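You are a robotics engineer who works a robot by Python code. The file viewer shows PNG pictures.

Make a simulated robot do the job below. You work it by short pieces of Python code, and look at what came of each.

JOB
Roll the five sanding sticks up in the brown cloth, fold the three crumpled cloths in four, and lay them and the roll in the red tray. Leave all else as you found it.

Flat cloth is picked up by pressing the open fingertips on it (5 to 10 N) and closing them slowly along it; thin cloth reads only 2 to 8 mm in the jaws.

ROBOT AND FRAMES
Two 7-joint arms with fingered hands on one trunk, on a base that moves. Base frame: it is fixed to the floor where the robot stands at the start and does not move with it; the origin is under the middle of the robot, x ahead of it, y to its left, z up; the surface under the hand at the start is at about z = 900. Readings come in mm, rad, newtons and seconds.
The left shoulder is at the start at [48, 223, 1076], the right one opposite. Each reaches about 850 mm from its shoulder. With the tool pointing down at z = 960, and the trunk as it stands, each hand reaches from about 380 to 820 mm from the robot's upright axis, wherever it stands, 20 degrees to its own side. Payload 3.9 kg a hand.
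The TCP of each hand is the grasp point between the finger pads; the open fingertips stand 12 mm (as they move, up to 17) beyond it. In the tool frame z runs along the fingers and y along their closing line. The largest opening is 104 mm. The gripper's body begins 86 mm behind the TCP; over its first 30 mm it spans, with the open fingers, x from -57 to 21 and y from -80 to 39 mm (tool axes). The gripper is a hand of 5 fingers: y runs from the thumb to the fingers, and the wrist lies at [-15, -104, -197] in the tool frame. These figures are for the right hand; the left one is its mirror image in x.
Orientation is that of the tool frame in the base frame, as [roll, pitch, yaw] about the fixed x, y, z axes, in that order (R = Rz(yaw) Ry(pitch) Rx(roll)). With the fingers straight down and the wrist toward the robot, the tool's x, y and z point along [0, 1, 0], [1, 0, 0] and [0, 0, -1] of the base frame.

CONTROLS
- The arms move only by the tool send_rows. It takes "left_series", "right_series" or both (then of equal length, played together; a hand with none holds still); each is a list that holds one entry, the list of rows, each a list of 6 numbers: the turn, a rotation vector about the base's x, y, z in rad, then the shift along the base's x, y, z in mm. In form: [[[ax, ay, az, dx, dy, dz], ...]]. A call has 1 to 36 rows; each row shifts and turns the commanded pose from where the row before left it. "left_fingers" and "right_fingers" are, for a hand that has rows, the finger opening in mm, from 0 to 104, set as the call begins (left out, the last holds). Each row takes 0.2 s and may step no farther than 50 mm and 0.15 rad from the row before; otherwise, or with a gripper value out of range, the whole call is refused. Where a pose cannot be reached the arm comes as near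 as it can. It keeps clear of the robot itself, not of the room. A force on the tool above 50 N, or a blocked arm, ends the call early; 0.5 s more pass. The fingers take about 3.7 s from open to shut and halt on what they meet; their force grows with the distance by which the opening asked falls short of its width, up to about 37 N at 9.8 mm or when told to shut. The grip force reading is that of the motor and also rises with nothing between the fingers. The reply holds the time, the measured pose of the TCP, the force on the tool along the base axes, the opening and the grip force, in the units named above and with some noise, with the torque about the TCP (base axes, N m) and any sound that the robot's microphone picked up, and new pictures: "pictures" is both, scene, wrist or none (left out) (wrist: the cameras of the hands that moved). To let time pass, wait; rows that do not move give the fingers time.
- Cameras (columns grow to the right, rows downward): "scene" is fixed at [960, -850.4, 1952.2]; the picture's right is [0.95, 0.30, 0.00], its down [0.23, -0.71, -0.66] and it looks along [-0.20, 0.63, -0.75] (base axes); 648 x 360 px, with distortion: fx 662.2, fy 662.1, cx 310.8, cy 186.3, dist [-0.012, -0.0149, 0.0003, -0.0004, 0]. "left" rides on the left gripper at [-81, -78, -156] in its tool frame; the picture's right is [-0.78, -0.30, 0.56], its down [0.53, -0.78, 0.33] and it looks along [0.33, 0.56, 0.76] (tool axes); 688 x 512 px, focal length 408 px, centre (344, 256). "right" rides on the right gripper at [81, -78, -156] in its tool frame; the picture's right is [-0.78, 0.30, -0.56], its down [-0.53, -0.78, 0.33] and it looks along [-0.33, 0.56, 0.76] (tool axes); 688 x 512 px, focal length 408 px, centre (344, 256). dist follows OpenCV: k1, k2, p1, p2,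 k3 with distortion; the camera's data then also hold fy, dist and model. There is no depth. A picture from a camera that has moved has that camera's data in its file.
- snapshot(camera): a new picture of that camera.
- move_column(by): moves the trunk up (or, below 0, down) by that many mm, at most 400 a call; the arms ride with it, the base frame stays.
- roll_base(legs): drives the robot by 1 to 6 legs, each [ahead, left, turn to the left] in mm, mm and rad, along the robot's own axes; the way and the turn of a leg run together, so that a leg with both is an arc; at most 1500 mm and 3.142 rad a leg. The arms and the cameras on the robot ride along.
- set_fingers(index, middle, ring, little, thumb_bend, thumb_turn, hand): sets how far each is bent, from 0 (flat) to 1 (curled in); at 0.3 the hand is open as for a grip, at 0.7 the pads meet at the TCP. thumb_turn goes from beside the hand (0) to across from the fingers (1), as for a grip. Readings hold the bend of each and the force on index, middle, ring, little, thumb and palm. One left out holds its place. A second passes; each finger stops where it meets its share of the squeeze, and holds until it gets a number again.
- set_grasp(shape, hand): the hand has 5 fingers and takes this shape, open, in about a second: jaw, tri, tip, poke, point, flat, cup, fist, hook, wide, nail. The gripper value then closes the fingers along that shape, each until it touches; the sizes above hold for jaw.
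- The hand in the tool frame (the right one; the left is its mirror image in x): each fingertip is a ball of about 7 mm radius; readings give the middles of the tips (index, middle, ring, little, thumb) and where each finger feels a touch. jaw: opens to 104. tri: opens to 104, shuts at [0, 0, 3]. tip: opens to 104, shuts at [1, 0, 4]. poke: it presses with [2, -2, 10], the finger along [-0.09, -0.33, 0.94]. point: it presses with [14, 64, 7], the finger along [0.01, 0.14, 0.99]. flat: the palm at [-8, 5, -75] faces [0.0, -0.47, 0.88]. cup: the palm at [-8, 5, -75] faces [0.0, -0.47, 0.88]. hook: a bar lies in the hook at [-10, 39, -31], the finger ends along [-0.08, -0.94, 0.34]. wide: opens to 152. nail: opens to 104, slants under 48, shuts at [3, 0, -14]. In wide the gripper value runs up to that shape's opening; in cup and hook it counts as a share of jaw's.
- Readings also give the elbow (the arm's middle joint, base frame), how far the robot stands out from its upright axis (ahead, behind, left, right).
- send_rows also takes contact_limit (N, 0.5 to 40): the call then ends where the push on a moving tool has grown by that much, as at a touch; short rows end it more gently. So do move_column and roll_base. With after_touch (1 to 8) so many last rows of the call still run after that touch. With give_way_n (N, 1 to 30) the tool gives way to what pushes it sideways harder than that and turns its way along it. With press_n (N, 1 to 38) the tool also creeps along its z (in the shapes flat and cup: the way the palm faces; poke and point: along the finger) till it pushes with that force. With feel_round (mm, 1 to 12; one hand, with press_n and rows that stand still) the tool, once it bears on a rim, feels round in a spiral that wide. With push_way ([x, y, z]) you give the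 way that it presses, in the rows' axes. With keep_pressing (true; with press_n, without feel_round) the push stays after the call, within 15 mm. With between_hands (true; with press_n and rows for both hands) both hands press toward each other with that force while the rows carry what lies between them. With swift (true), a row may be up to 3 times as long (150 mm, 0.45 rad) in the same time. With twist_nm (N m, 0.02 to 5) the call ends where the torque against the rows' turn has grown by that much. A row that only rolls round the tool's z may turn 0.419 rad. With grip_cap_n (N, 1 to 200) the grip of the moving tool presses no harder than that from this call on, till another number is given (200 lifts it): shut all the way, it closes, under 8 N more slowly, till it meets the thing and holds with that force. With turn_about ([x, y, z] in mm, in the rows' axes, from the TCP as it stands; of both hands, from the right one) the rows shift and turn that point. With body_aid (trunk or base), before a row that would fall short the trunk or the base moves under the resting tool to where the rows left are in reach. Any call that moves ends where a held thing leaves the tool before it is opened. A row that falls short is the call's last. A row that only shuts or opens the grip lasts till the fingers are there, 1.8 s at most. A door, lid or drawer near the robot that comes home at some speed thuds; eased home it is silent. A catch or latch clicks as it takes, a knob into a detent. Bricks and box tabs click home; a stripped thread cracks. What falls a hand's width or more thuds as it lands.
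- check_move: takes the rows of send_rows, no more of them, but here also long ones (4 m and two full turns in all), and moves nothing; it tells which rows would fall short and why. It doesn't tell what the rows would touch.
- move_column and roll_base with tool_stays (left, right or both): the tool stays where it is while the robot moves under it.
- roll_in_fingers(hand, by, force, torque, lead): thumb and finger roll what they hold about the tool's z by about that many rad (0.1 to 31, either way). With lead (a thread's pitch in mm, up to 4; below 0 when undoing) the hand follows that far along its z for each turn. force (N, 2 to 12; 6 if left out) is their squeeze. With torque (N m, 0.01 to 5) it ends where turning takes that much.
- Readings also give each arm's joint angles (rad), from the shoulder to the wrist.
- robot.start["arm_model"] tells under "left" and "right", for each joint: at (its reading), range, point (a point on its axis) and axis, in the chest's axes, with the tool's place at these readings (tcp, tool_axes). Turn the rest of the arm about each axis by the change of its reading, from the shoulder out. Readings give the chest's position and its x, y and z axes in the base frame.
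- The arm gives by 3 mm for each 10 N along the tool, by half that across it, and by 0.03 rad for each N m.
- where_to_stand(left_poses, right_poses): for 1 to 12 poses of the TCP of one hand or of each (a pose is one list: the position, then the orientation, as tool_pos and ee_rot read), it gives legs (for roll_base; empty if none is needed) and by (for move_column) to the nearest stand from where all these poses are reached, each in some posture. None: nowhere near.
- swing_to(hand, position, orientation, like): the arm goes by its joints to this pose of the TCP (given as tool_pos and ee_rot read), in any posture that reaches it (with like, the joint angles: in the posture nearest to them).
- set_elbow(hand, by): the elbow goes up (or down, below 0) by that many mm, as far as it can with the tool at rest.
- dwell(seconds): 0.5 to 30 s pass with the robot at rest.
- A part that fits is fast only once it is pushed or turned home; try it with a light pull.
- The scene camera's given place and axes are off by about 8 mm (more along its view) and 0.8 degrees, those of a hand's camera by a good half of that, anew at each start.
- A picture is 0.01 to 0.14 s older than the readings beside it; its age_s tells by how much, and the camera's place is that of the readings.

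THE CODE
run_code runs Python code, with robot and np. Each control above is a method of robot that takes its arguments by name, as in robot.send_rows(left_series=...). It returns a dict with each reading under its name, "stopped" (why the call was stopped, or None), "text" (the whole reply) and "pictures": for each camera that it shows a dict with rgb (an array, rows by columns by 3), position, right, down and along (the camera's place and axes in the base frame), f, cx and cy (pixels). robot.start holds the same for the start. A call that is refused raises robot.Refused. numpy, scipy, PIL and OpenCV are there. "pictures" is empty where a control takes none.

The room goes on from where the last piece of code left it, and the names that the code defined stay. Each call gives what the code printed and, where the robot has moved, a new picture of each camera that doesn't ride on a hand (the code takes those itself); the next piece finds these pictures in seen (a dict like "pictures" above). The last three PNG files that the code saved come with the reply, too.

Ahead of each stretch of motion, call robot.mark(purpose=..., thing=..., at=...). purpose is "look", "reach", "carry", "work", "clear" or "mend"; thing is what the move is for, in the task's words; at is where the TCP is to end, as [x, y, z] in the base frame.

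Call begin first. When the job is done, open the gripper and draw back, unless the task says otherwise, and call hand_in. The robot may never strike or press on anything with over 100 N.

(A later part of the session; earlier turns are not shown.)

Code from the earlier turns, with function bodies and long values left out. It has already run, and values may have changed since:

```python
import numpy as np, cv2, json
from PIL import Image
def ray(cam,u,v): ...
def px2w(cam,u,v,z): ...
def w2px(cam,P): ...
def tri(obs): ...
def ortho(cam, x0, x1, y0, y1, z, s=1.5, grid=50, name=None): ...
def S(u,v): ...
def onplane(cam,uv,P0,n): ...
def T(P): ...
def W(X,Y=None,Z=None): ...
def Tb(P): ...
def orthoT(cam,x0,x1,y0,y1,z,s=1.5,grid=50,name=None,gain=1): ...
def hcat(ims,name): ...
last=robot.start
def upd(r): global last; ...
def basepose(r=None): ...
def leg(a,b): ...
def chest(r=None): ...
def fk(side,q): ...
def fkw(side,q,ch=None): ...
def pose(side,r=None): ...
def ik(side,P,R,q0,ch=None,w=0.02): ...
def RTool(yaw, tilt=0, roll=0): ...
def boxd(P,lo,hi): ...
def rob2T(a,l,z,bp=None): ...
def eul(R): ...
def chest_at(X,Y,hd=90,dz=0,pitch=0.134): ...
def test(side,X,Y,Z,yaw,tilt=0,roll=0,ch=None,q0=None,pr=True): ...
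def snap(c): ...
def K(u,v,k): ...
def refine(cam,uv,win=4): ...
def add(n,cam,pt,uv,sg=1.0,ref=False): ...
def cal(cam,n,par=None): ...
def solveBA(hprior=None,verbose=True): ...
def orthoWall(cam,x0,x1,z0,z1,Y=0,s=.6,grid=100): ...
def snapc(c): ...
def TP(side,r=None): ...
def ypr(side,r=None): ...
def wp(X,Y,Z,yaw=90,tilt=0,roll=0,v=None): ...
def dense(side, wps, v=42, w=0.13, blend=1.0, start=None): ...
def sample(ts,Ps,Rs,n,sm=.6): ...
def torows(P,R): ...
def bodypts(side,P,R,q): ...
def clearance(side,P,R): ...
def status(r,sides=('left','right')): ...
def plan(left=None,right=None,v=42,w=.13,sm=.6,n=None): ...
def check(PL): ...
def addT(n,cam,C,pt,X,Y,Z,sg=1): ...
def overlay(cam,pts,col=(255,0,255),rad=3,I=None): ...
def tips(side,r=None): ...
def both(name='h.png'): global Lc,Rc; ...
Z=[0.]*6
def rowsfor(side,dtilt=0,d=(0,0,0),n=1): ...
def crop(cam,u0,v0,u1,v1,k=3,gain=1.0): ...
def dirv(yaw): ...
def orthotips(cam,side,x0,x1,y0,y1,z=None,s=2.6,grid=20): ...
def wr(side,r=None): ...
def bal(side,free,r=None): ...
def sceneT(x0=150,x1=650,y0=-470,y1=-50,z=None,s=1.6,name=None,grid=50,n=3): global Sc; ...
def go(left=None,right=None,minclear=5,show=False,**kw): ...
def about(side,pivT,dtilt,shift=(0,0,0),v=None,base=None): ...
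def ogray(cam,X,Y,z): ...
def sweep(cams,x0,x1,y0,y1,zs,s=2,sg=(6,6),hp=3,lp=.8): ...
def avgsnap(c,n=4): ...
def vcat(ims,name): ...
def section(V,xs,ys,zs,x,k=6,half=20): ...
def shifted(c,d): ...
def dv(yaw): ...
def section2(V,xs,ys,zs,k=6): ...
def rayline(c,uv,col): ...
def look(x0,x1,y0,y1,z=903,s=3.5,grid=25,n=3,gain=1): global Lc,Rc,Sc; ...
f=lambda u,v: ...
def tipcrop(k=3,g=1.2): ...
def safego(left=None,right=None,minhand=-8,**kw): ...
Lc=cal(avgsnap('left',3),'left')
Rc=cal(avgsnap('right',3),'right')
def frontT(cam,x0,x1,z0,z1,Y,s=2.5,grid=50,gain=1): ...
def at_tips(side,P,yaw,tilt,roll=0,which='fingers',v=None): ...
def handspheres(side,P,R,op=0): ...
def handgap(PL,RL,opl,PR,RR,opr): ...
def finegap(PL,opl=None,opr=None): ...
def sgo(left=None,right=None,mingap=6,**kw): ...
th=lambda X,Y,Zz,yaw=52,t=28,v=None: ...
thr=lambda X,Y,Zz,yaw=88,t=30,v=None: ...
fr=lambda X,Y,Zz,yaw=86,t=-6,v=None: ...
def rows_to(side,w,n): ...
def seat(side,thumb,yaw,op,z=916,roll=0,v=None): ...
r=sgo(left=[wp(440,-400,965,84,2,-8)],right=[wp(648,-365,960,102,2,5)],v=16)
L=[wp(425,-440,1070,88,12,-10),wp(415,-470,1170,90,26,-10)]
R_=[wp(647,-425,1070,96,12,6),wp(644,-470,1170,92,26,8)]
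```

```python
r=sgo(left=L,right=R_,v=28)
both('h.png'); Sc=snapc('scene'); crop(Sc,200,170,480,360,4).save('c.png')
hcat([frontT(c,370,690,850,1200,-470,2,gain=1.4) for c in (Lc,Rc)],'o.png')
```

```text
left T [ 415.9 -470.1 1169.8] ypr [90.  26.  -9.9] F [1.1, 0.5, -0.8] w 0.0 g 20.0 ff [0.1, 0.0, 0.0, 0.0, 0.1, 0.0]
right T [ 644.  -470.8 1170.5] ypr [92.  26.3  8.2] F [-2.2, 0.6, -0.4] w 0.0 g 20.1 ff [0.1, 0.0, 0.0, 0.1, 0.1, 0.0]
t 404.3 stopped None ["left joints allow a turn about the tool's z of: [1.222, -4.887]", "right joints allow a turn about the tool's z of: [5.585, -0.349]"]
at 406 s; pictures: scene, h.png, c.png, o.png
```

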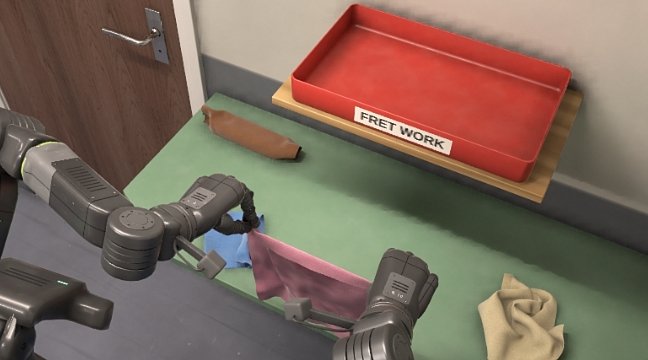

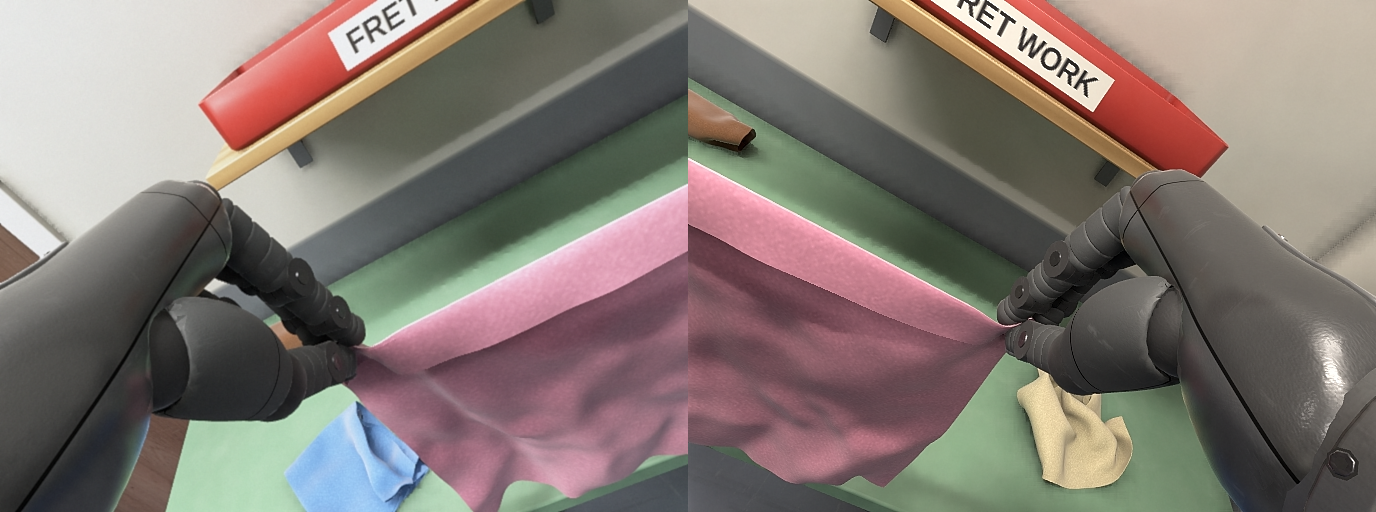

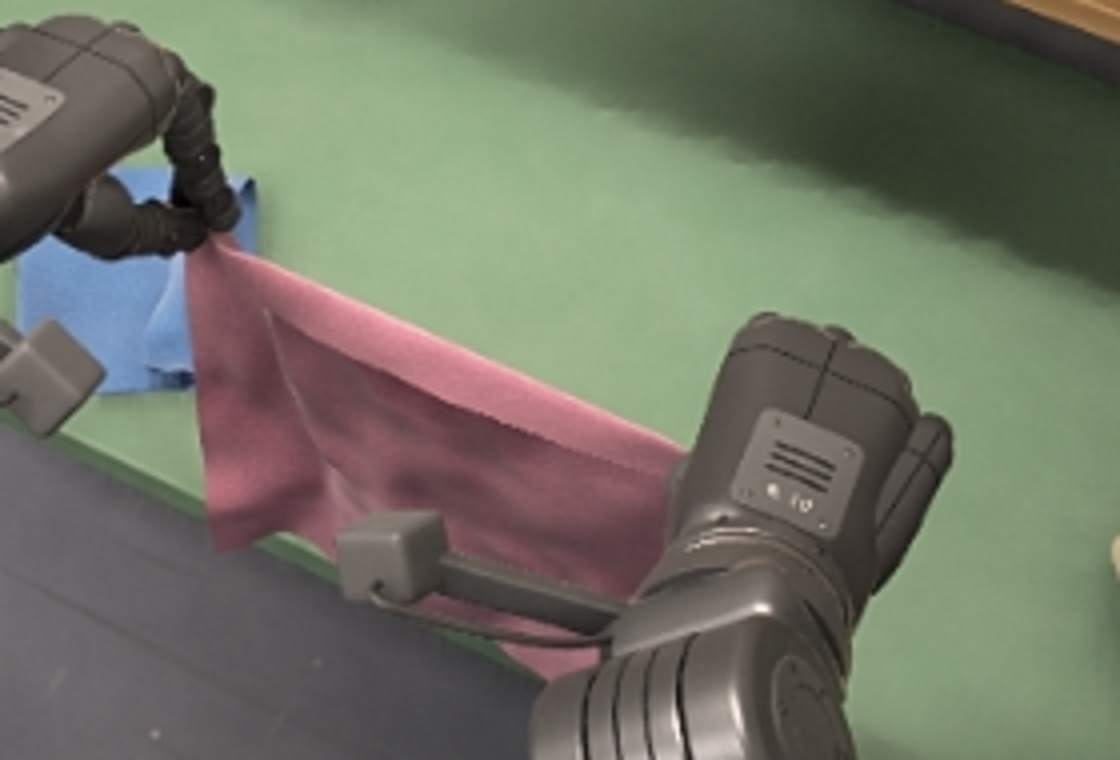

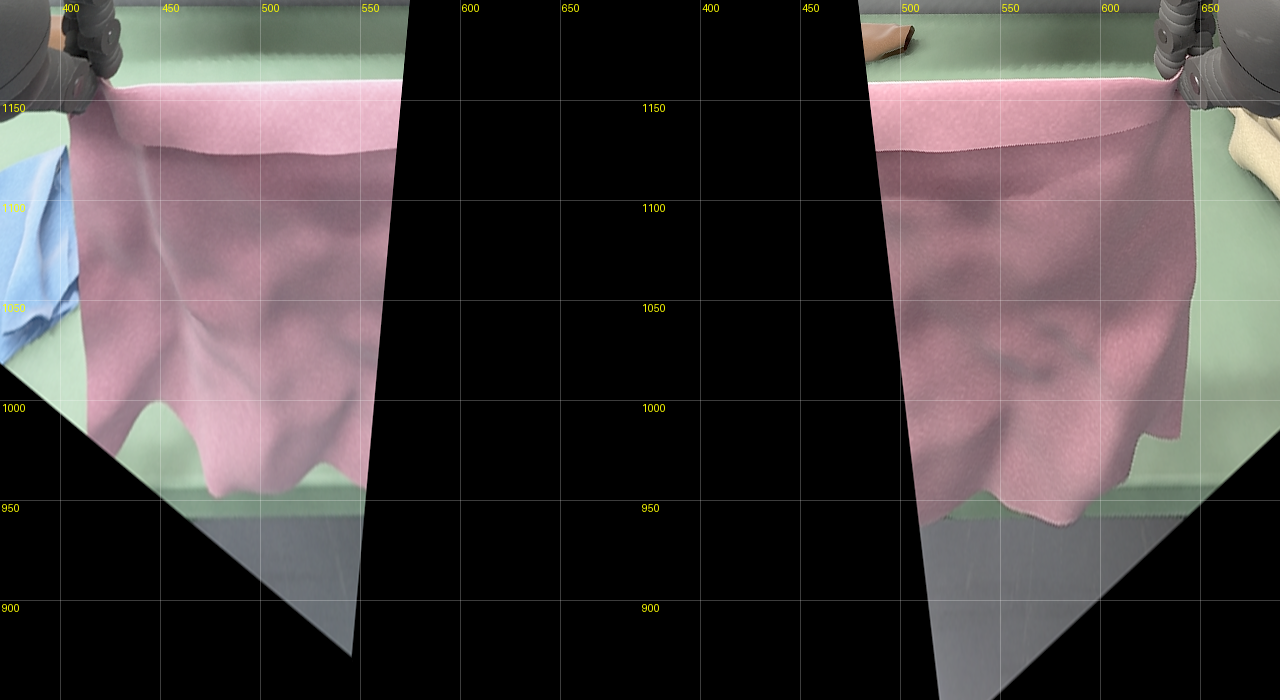

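```python
XL,XR=417.5,643
path=[(-497,1090,12,None),(-492,990,0,None),(-468,945,0,None),(-420,934,4,None),(-212,934,10,None)]
L=[wp(XL,Y,Zz,90,t,-10,v) for Y,Zz,t,v in path]; R_=[wp(XR,Y,Zz,91,t,6,v) for Y,Zz,t,v in path]
r=sgo(left=L,right=R_,v=26)
both('h.png'); sceneT(330,760,-500,-150,s=2.5,name='s.png')
```

```text
left T [ 416.4 -211.8  933.4] ypr [ 89.9   9.9 -10. ] F [0.5, 0.6, -0.4] w 0.0 g 20.3 ff [0.1, 0.0, 0.1, 0.1, 0.0, 0.1]
right T [ 642.8 -211.6  933.2] ypr [91.1  9.8  6.2] F [-1.2, 0.2, -0.2] w 0.0 g 20.5 ff [0.1, 0.0, 0.0, 0.0, 0.1, 0.0]
t 412.3 stopped None ["left joints allow a turn about the tool's z of: [0.698, -0.873]", "right joints allow a turn about the tool's z of: [1.92, -0.175]"]
at 412 s; pictures: scene, h.png, s.png
```

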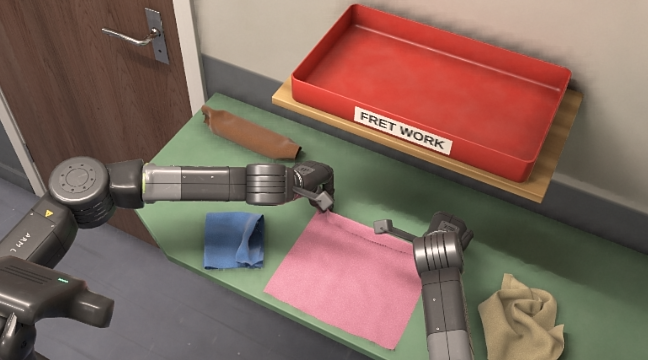

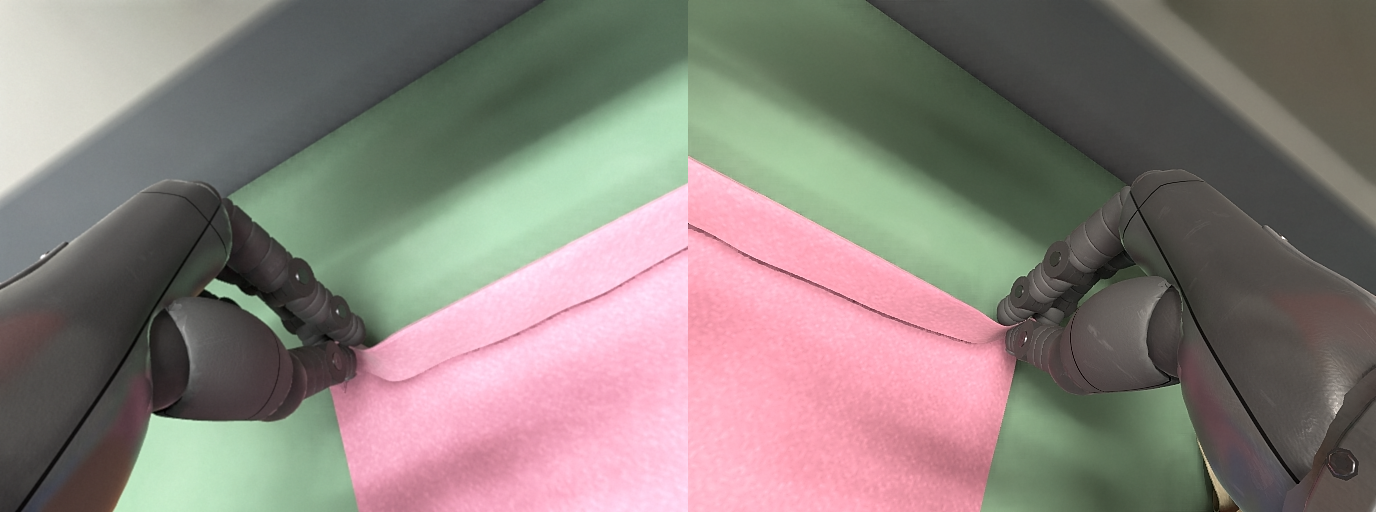

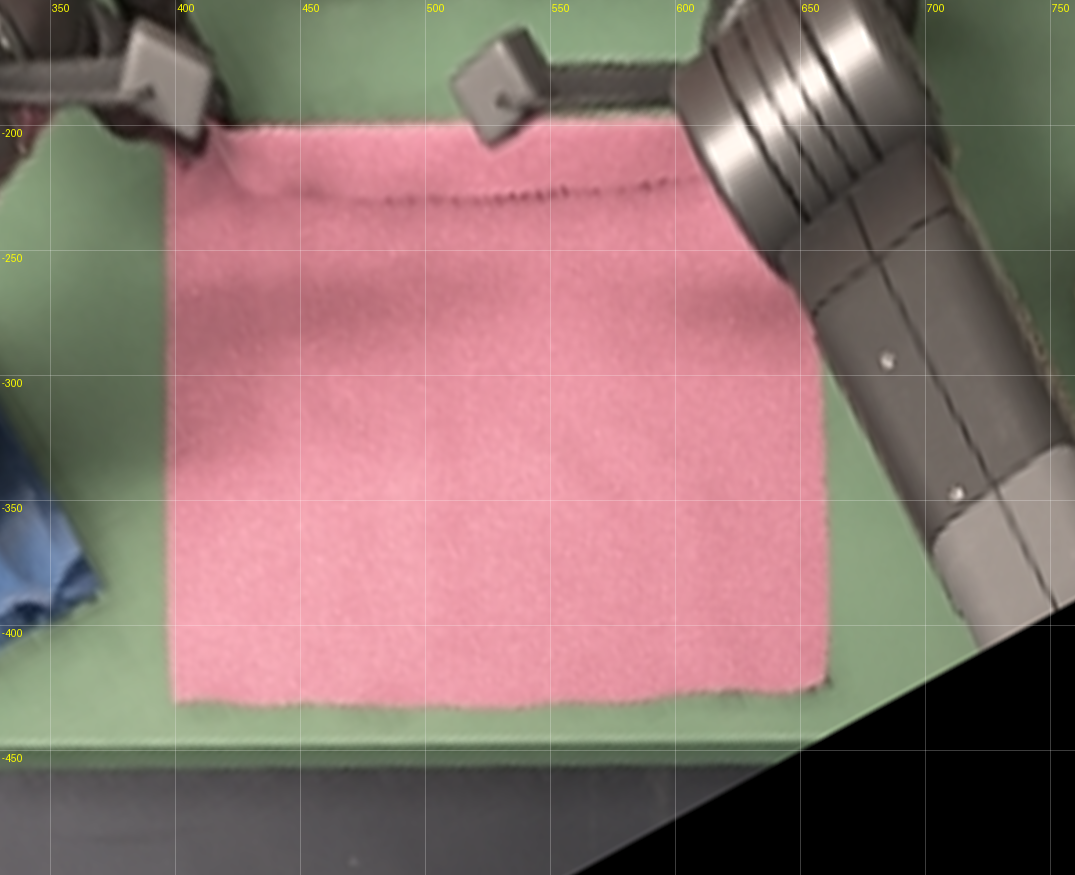

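```python
arc=[(-218,950,8),(-250,978,4),(-305,992,-2),(-355,979,-8),(-390,952,-13),(-401,934,-16)]
L=[wp(417.5,Y-1,Zz,90,t,-10) for Y,Zz,t in arc]; R_=[wp(643,Y+2,Zz,91,t,7) for Y,Zz,t in arc]
r=sgo(left=L,right=R_,v=15,sm=.4)
look(375,695,-455,-275,z=903,s=3.4); sceneT(330,760,-500,-150,s=2.5,name='s.png')
```

```text
left T [ 417.1 -401.9  934. ] ypr [ 90.1 -16.  -10.1] F [0.9, 0.3, -0.3] w 0.0 g 20.0 ff [0.0, 0.0, 0.0, 0.0, 0.0, 0.1]
right T [ 643.2 -399.8  934.5] ypr [ 90.7 -15.9   6.6] F [-0.9, 0.4, -0.2] w 0.0 g 19.4 ff [0.0, 0.0, 0.0, 0.1, 0.0, 0.0]
t 416.1 stopped None ["left joints allow a turn about the tool's z of: [1.047, -1.396]", "right joints allow a turn about the tool's z of: [2.269, -0.349]"]
at 416 s; pictures: scene, h.png, o.png, s.png
```

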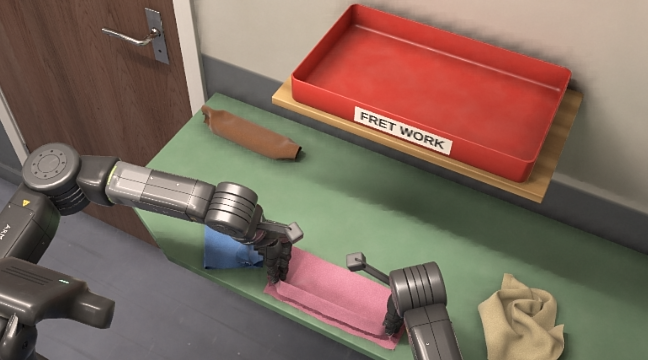

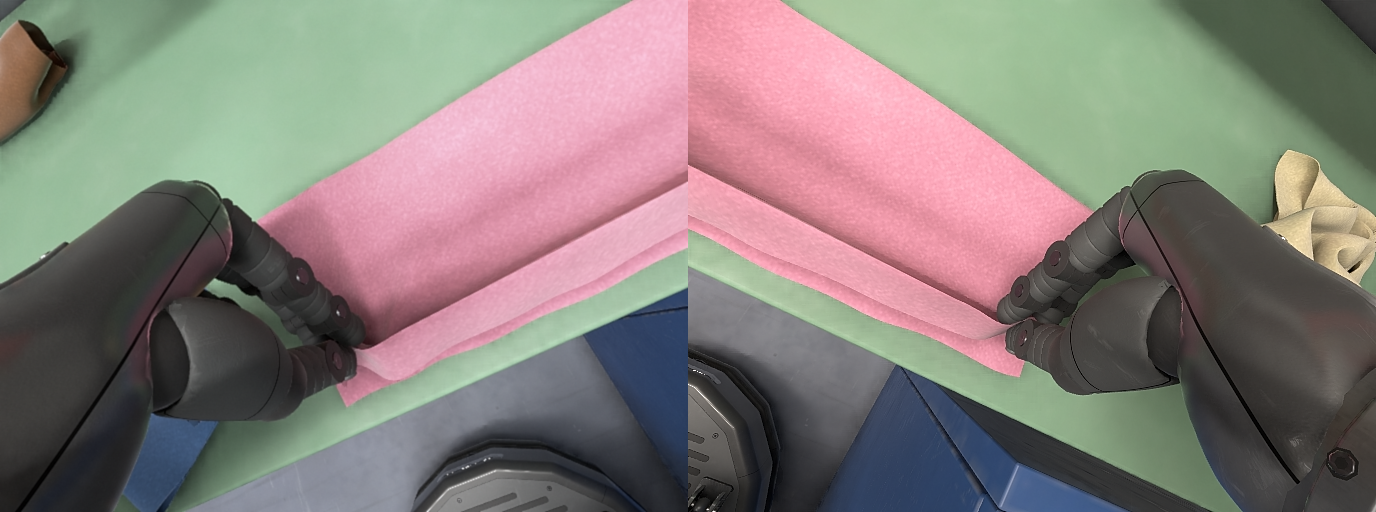

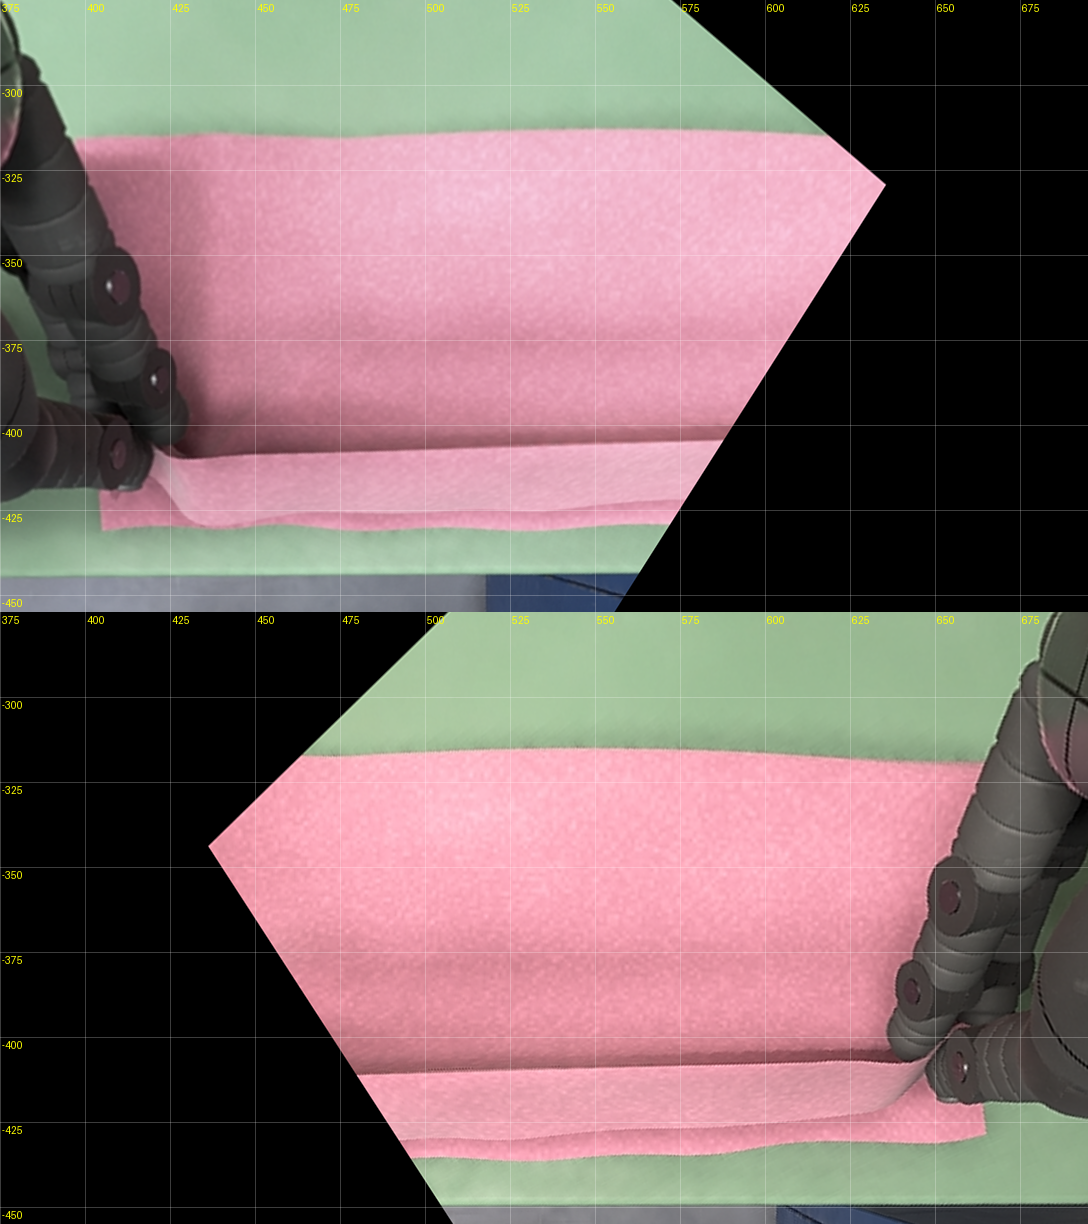

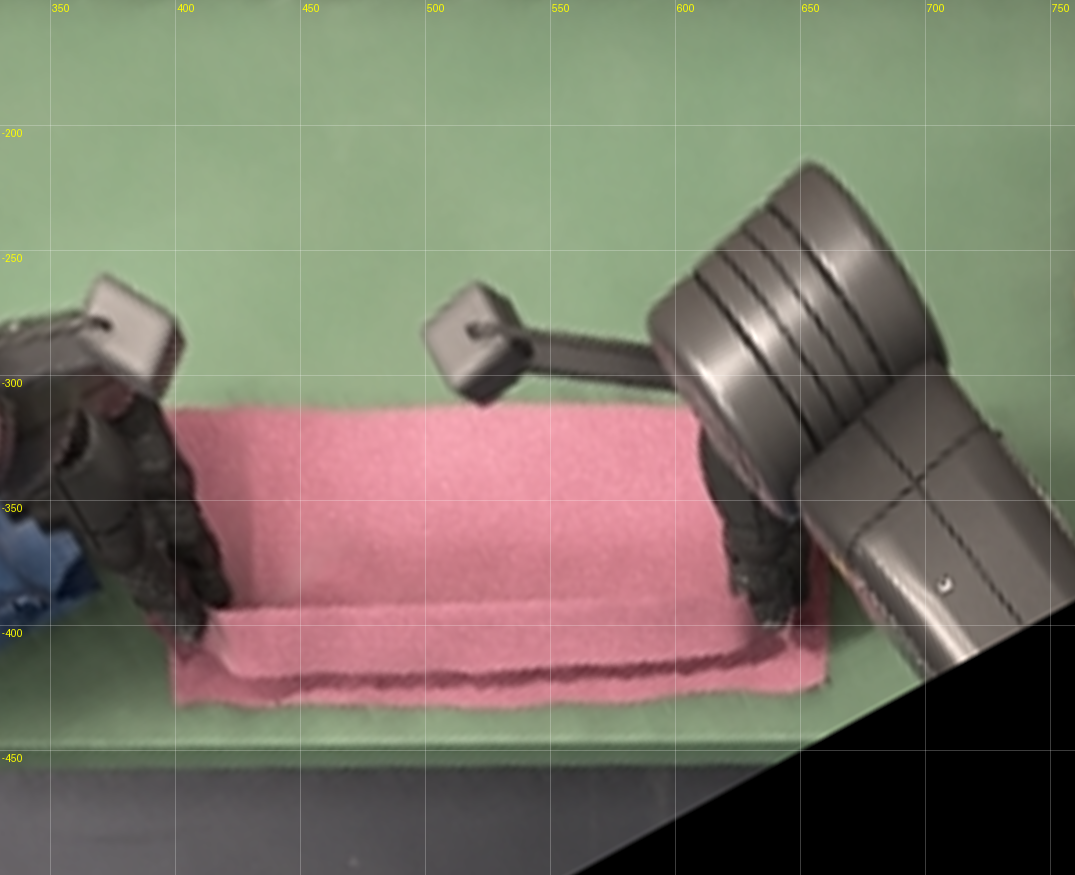

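```python
r=sgo(left=[wp(417.5,-400,920,90,-16,-10)],right=[wp(643,-397,920,91,-16,7)],v=7,quiet=True)
robot.mark(purpose='clear',thing='pink cloth',at=W(640,-400,1000).tolist())
r=sgo(left=[wp(416,-405,925,90,-12,-10)],right=[wp(644,-402,925,91,-12,7)],lf=40,rf=40,n=6,quiet=True)
r=sgo(left=[wp(408,-410,955,90,-6,-8),wp(380,-410,1005,86,0,-4)],right=[wp(648,-406,955,90,-6,5),wp(650,-400,1005,86,0,0)],v=25)
look(375,695,-455,-275,z=904,s=3.4); sceneT(330,760,-500,-150,s=2.5,name='s.png')
```

```text
left T [ 380.  -410.6 1004.8] ypr [86.  -0.1 -3.9] F [-0.7, 0.4, -0.5] w 40.4 g 0.1 ff [0.1, 0.0, 0.1, 0.0, 0.0, 0.1]
right T [ 650.  -399.9 1004.9] ypr [85.9  0.   0.1] F [0.4, 0.3, -0.2] w 40.0 g 0.1 ff [0.0, 0.0, 0.0, 0.0, 0.0, 0.0]
t 420.9 stopped None ["left joints allow a turn about the tool's z of: [1.047, -1.92]", "right joints allow a turn about the tool's z of: [5.585, -0.524]"]
at 421 s; pictures: scene, h.png, o.png, s.png
```

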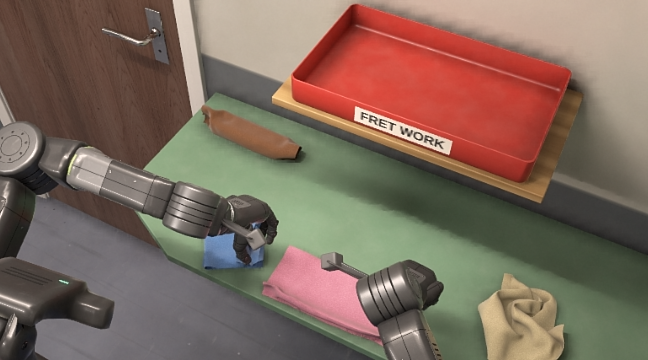

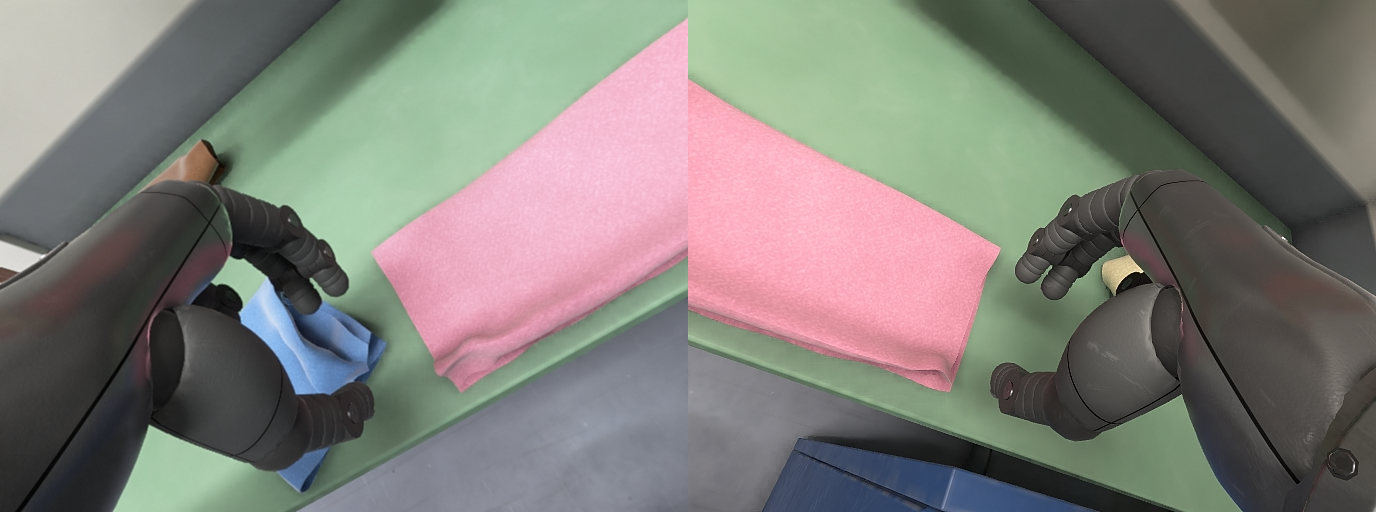

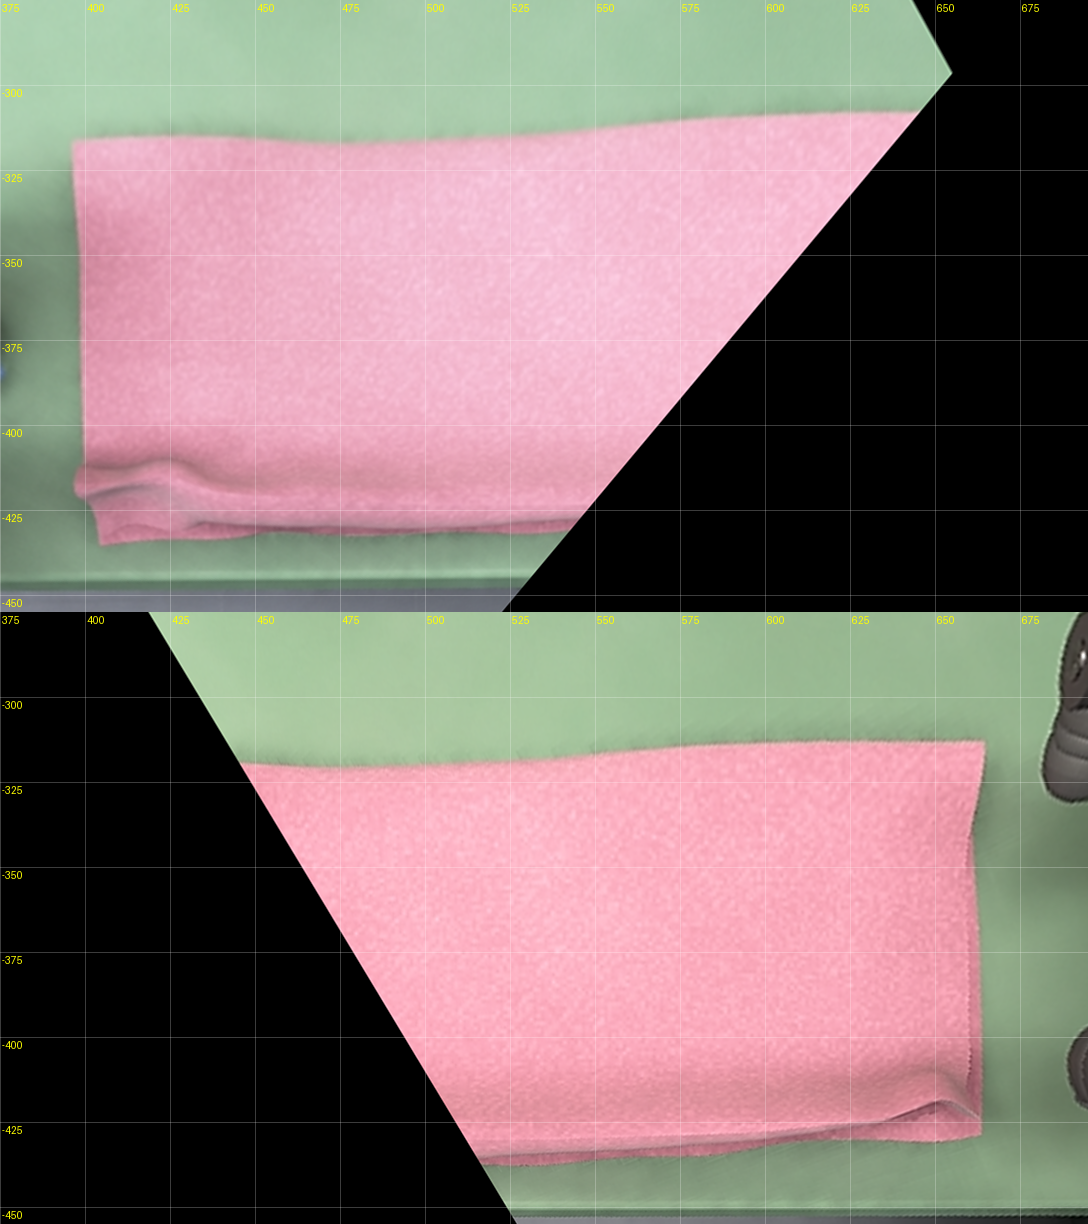

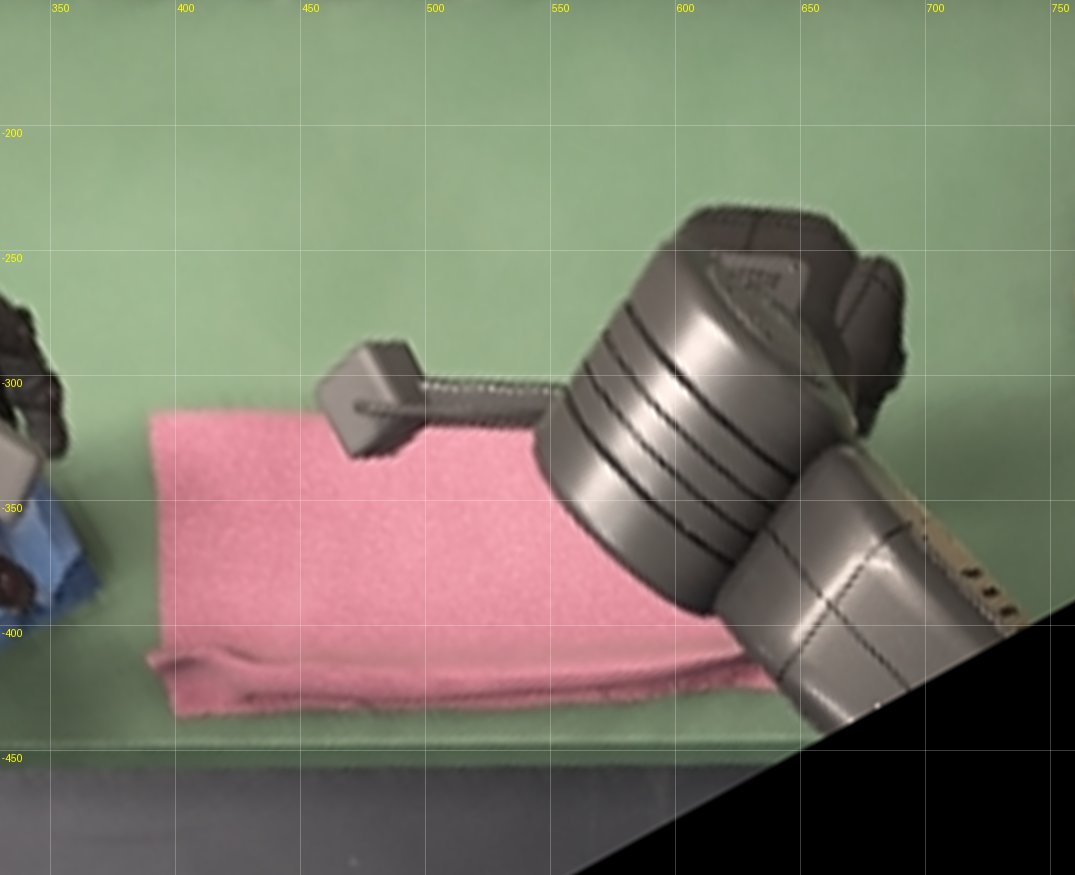

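```python
robot.mark(purpose='reach',thing='pink cloth',at=W(530.5,-384,914).tolist())
R_=[wp(600,-392,990,50,0,0),wp(533,-384,958,5,0,0),wp(530.5,-384,917,1,0,0,v=16)]
L=[wp(300,-440,1025,70,8,0),wp(250,-440,1030,50,14,0)]
r=sgo(left=L,right=R_,v=25,lf=34)
r=upd(robot.send_rows(right_series=[[Z]*2],press_n=8)); status(r,['right']); print(Tb(tips('right')).round(1))
both('h0.png')
robot.mark(purpose='work',thing='pink cloth',at=W(420,-170,919).tolist())
r=upd(robot.send_rows(right_series=[rowsfor('right',0,(0,.8,0),9)],right_fingers=0,press_n=8,grip_cap_n=25)); status(r,['right'])
r=sgo(right=[wp(530.5,-384,975,3,0,0)],v=14)
both('h.png')
```

```text
left T [ 250.4 -439.6 1030.4] ypr [49.7 14.   0.1] F [-1.1, 0.1, -0.9] w 33.1 g 0.1 ff [0.0, 0.0, 0.0, 0.1, 0.0, 0.1]
right T [ 530.4 -384.4  917.1] ypr [ 1.1  0.4 -0.1] F [0.1, 0.0, -0.2] w 40.0 g 0.1 ff [0.1, 0.0, 0.1, 0.1, 0.0, 0.0]
t 425.2 stopped None ["left joints allow a turn about the tool's z of: [0.349, -5.934]", "right joints allow a turn about the tool's z of: [3.84, -2.269]"]
right T [ 530.1 -384.3  912.3] ypr [1.1 0.4 0. ] F [0.6, 0.1, 4.2] w 40.2 g 0.1 ff [0.1, 0.0, 0.0, 0.0, 0.1, 0.0]
t 426.1 stopped None ["right joints allow a turn about the tool's z of: [3.84, -2.269]"]
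[[ 557.  -374.4  908.5]
 [ 557.2 -391.7  908.3]
 [ 524.4 -410.1  968.4]
 [ 522.4 -422.   974.7]
 [ 502.  -384.7  909.1]]
right T [ 530.  -383.5  912.3] ypr [1.1 0.4 0. ] F [1.1, -0.4, 6.6] w 0.0 g 25.1 ff [0.0, 0.1, 0.1, 0.0, 0.0, 0.0]
t 430.0 stopped None ["right joints allow a turn about the tool's z of: [3.84, -2.269]"]
right T [ 531.4 -383.9  972.3] ypr [ 3.2 -0.1  0. ] F [0.1, 0.4, -0.1] w 0.0 g 25.0 ff [0.0, 0.0, 0.1, 0.0, 0.0, 0.1]
t 431.9 stopped None ["right joints allow a turn about the tool's z of: [4.014, -2.094]"]
at 432 s; pictures: scene, h0.png, h.png
```

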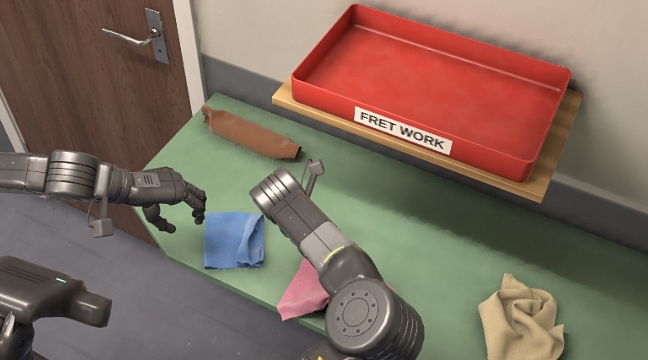

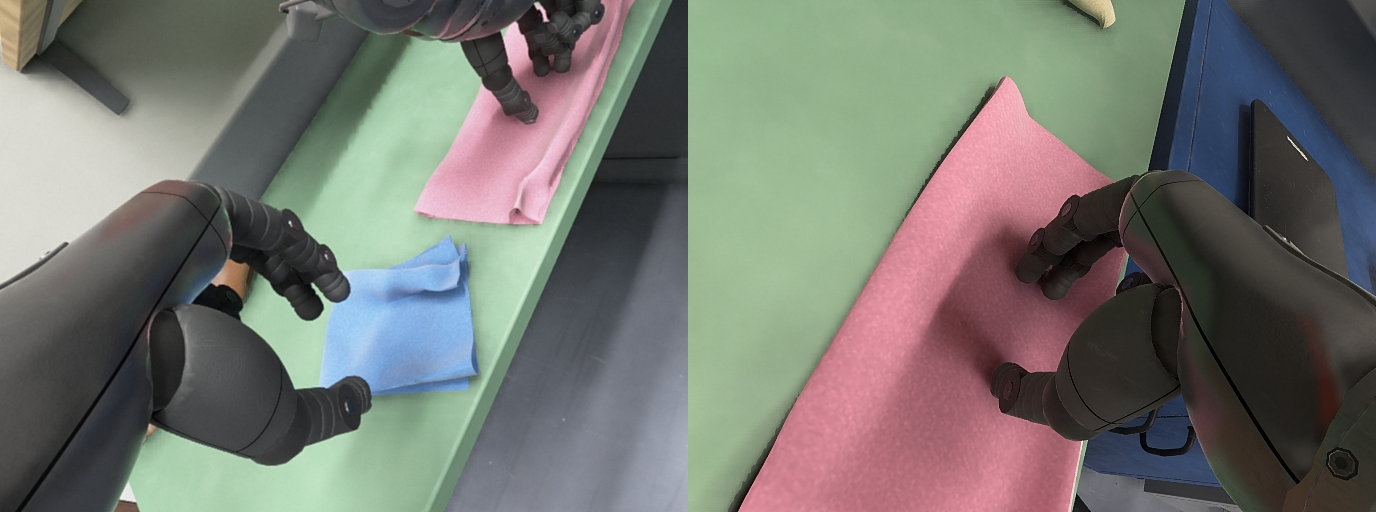

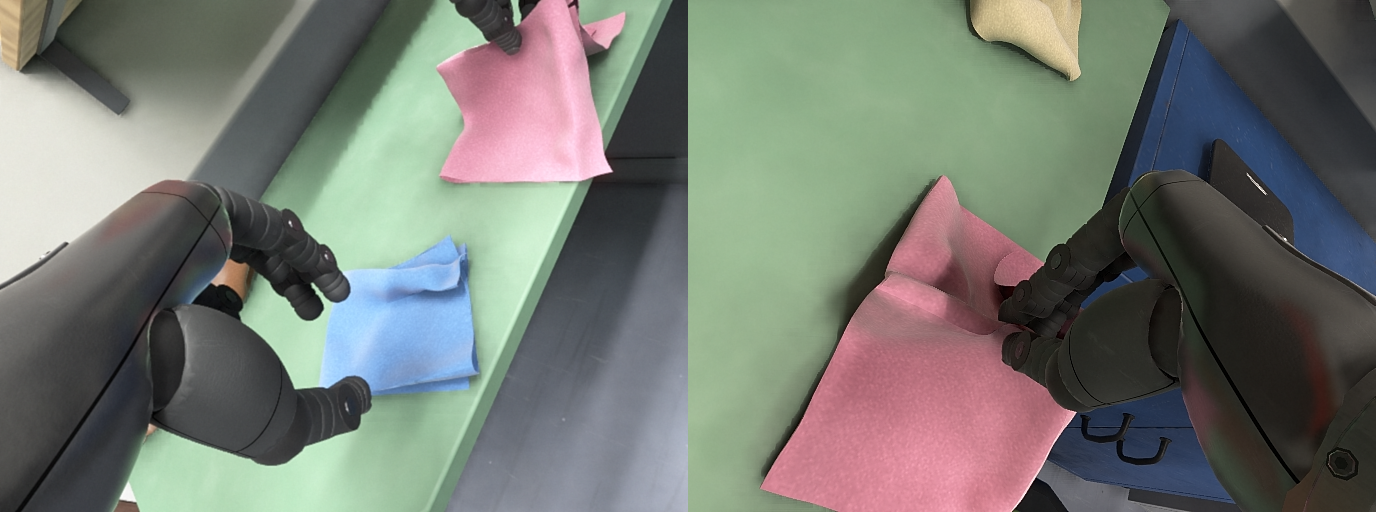

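```python
import time
status(last)
both()
I=sceneT(0,1125,-560,0,s=1.2,name='s.png')
Image.fromarray(Sc['rgb']).resize((1296,720),Image.BICUBIC).save('sc.png')
```

```text
left T [ 249.8 -439.8 1030.5] ypr [49.7 14.   0.1] F [-0.9, 0.4, -1.1] w 33.1 g 0.1 ff [0.0, 0.1, 0.0, 0.0, 0.0, 0.0]
right T [ 531.4 -383.9  972.3] ypr [ 3.2 -0.1  0. ] F [0.1, 0.4, -0.1] w 0.0 g 25.0 ff [0.0, 0.0, 0.1, 0.0, 0.0, 0.1]
t 431.9 stopped None ["right joints allow a turn about the tool's z of: [4.014, -2.094]"]
at 432 s; pictures: h.png, s.png, sc.png
```

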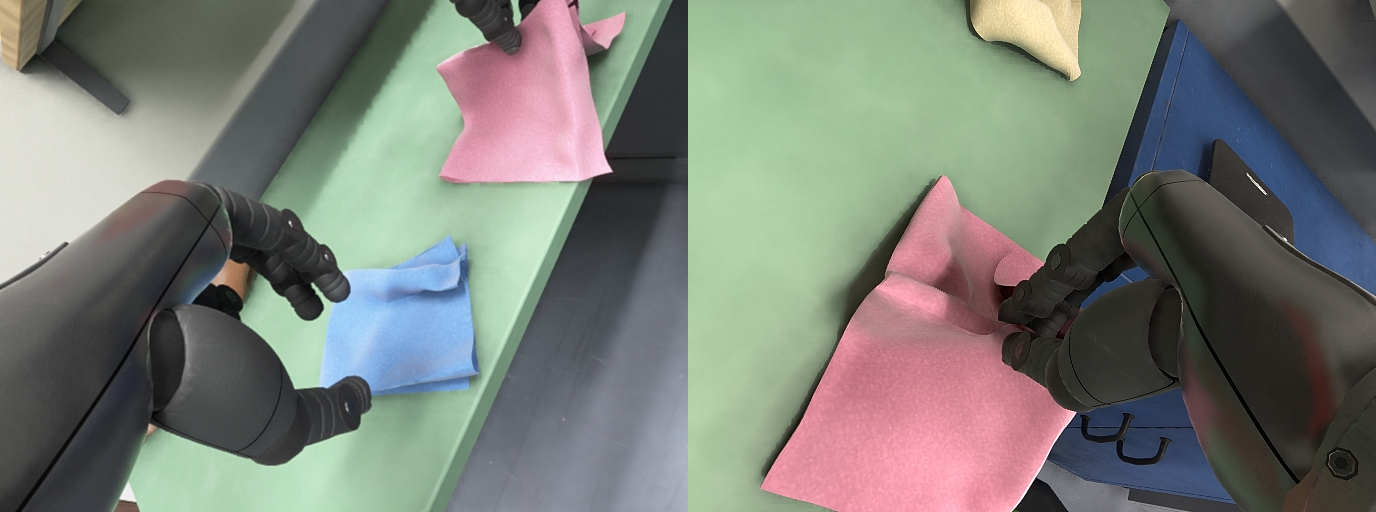

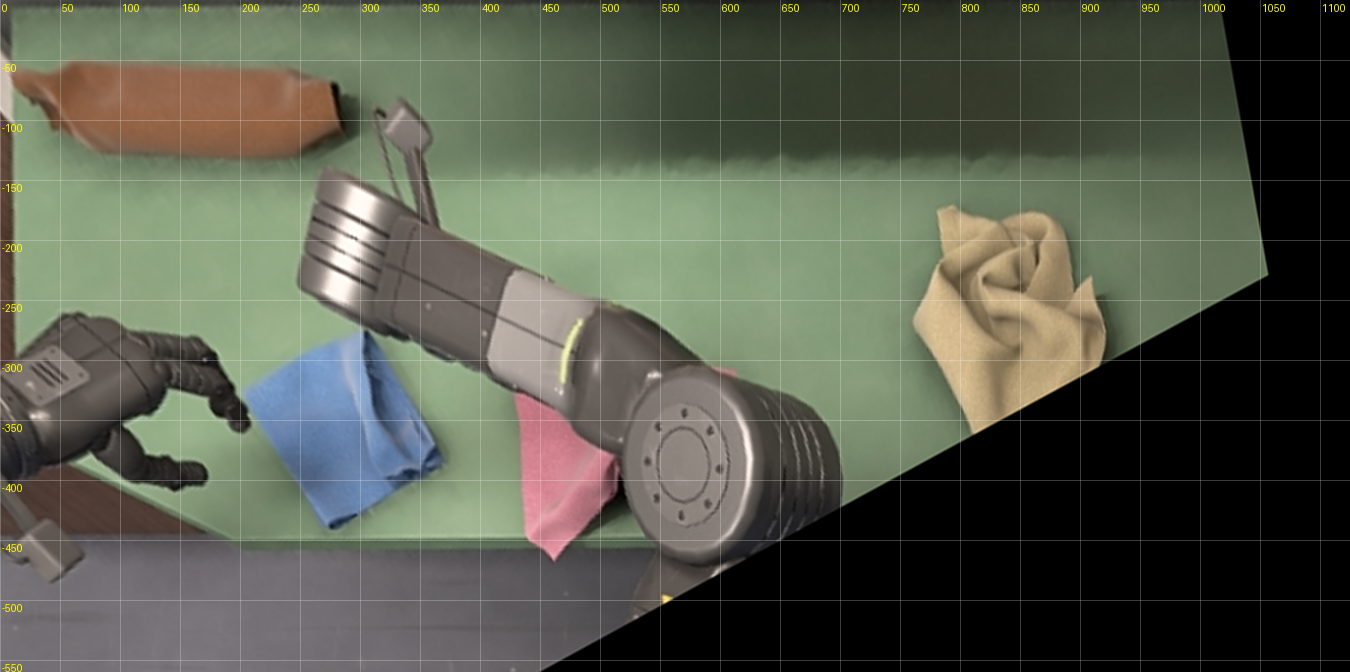

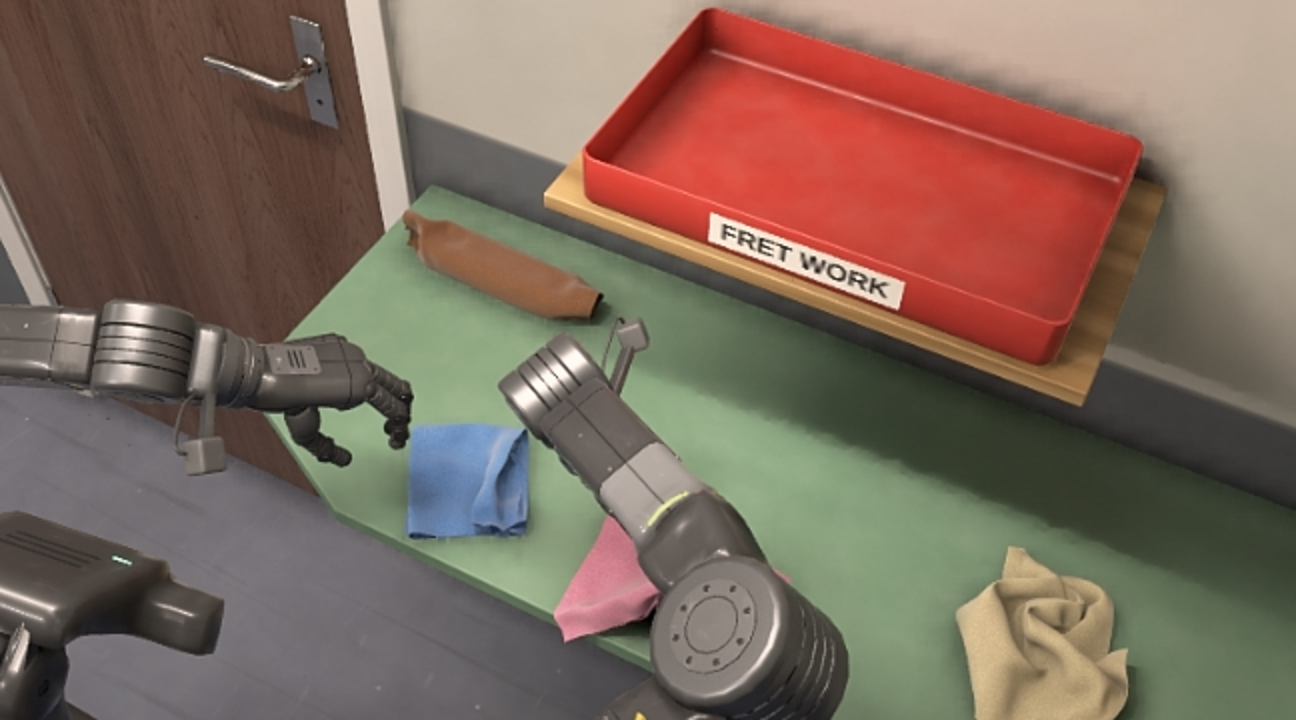

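```python
Lc=cal(avgsnap('left',4),'left'); Rc=cal(avgsnap('right',4),'right')
hcat([crop(Lc,420,0,650,200,3.5,1.1),crop(Rc,150,150,420,440,2.6,1.1)],'c.png')
print(Tb(np.array(Lc['position'])),Tb(np.array(Rc['position'])))
print(Tb(tips('right')).round(1))
```

```text
[ 249.20084091 -576.47455826 1155.80121098] [ 443.48068606 -311.08341844 1134.14815626]
[[ 531.7 -375.4  969.3]
 [ 533.8 -392.8  968.3]
 [ 528.1 -409.3 1038.3]
 [ 528.4 -421.3 1042.4]
 [ 519.7 -384.9  968.9]]
at 432 s; pictures: c.png
```

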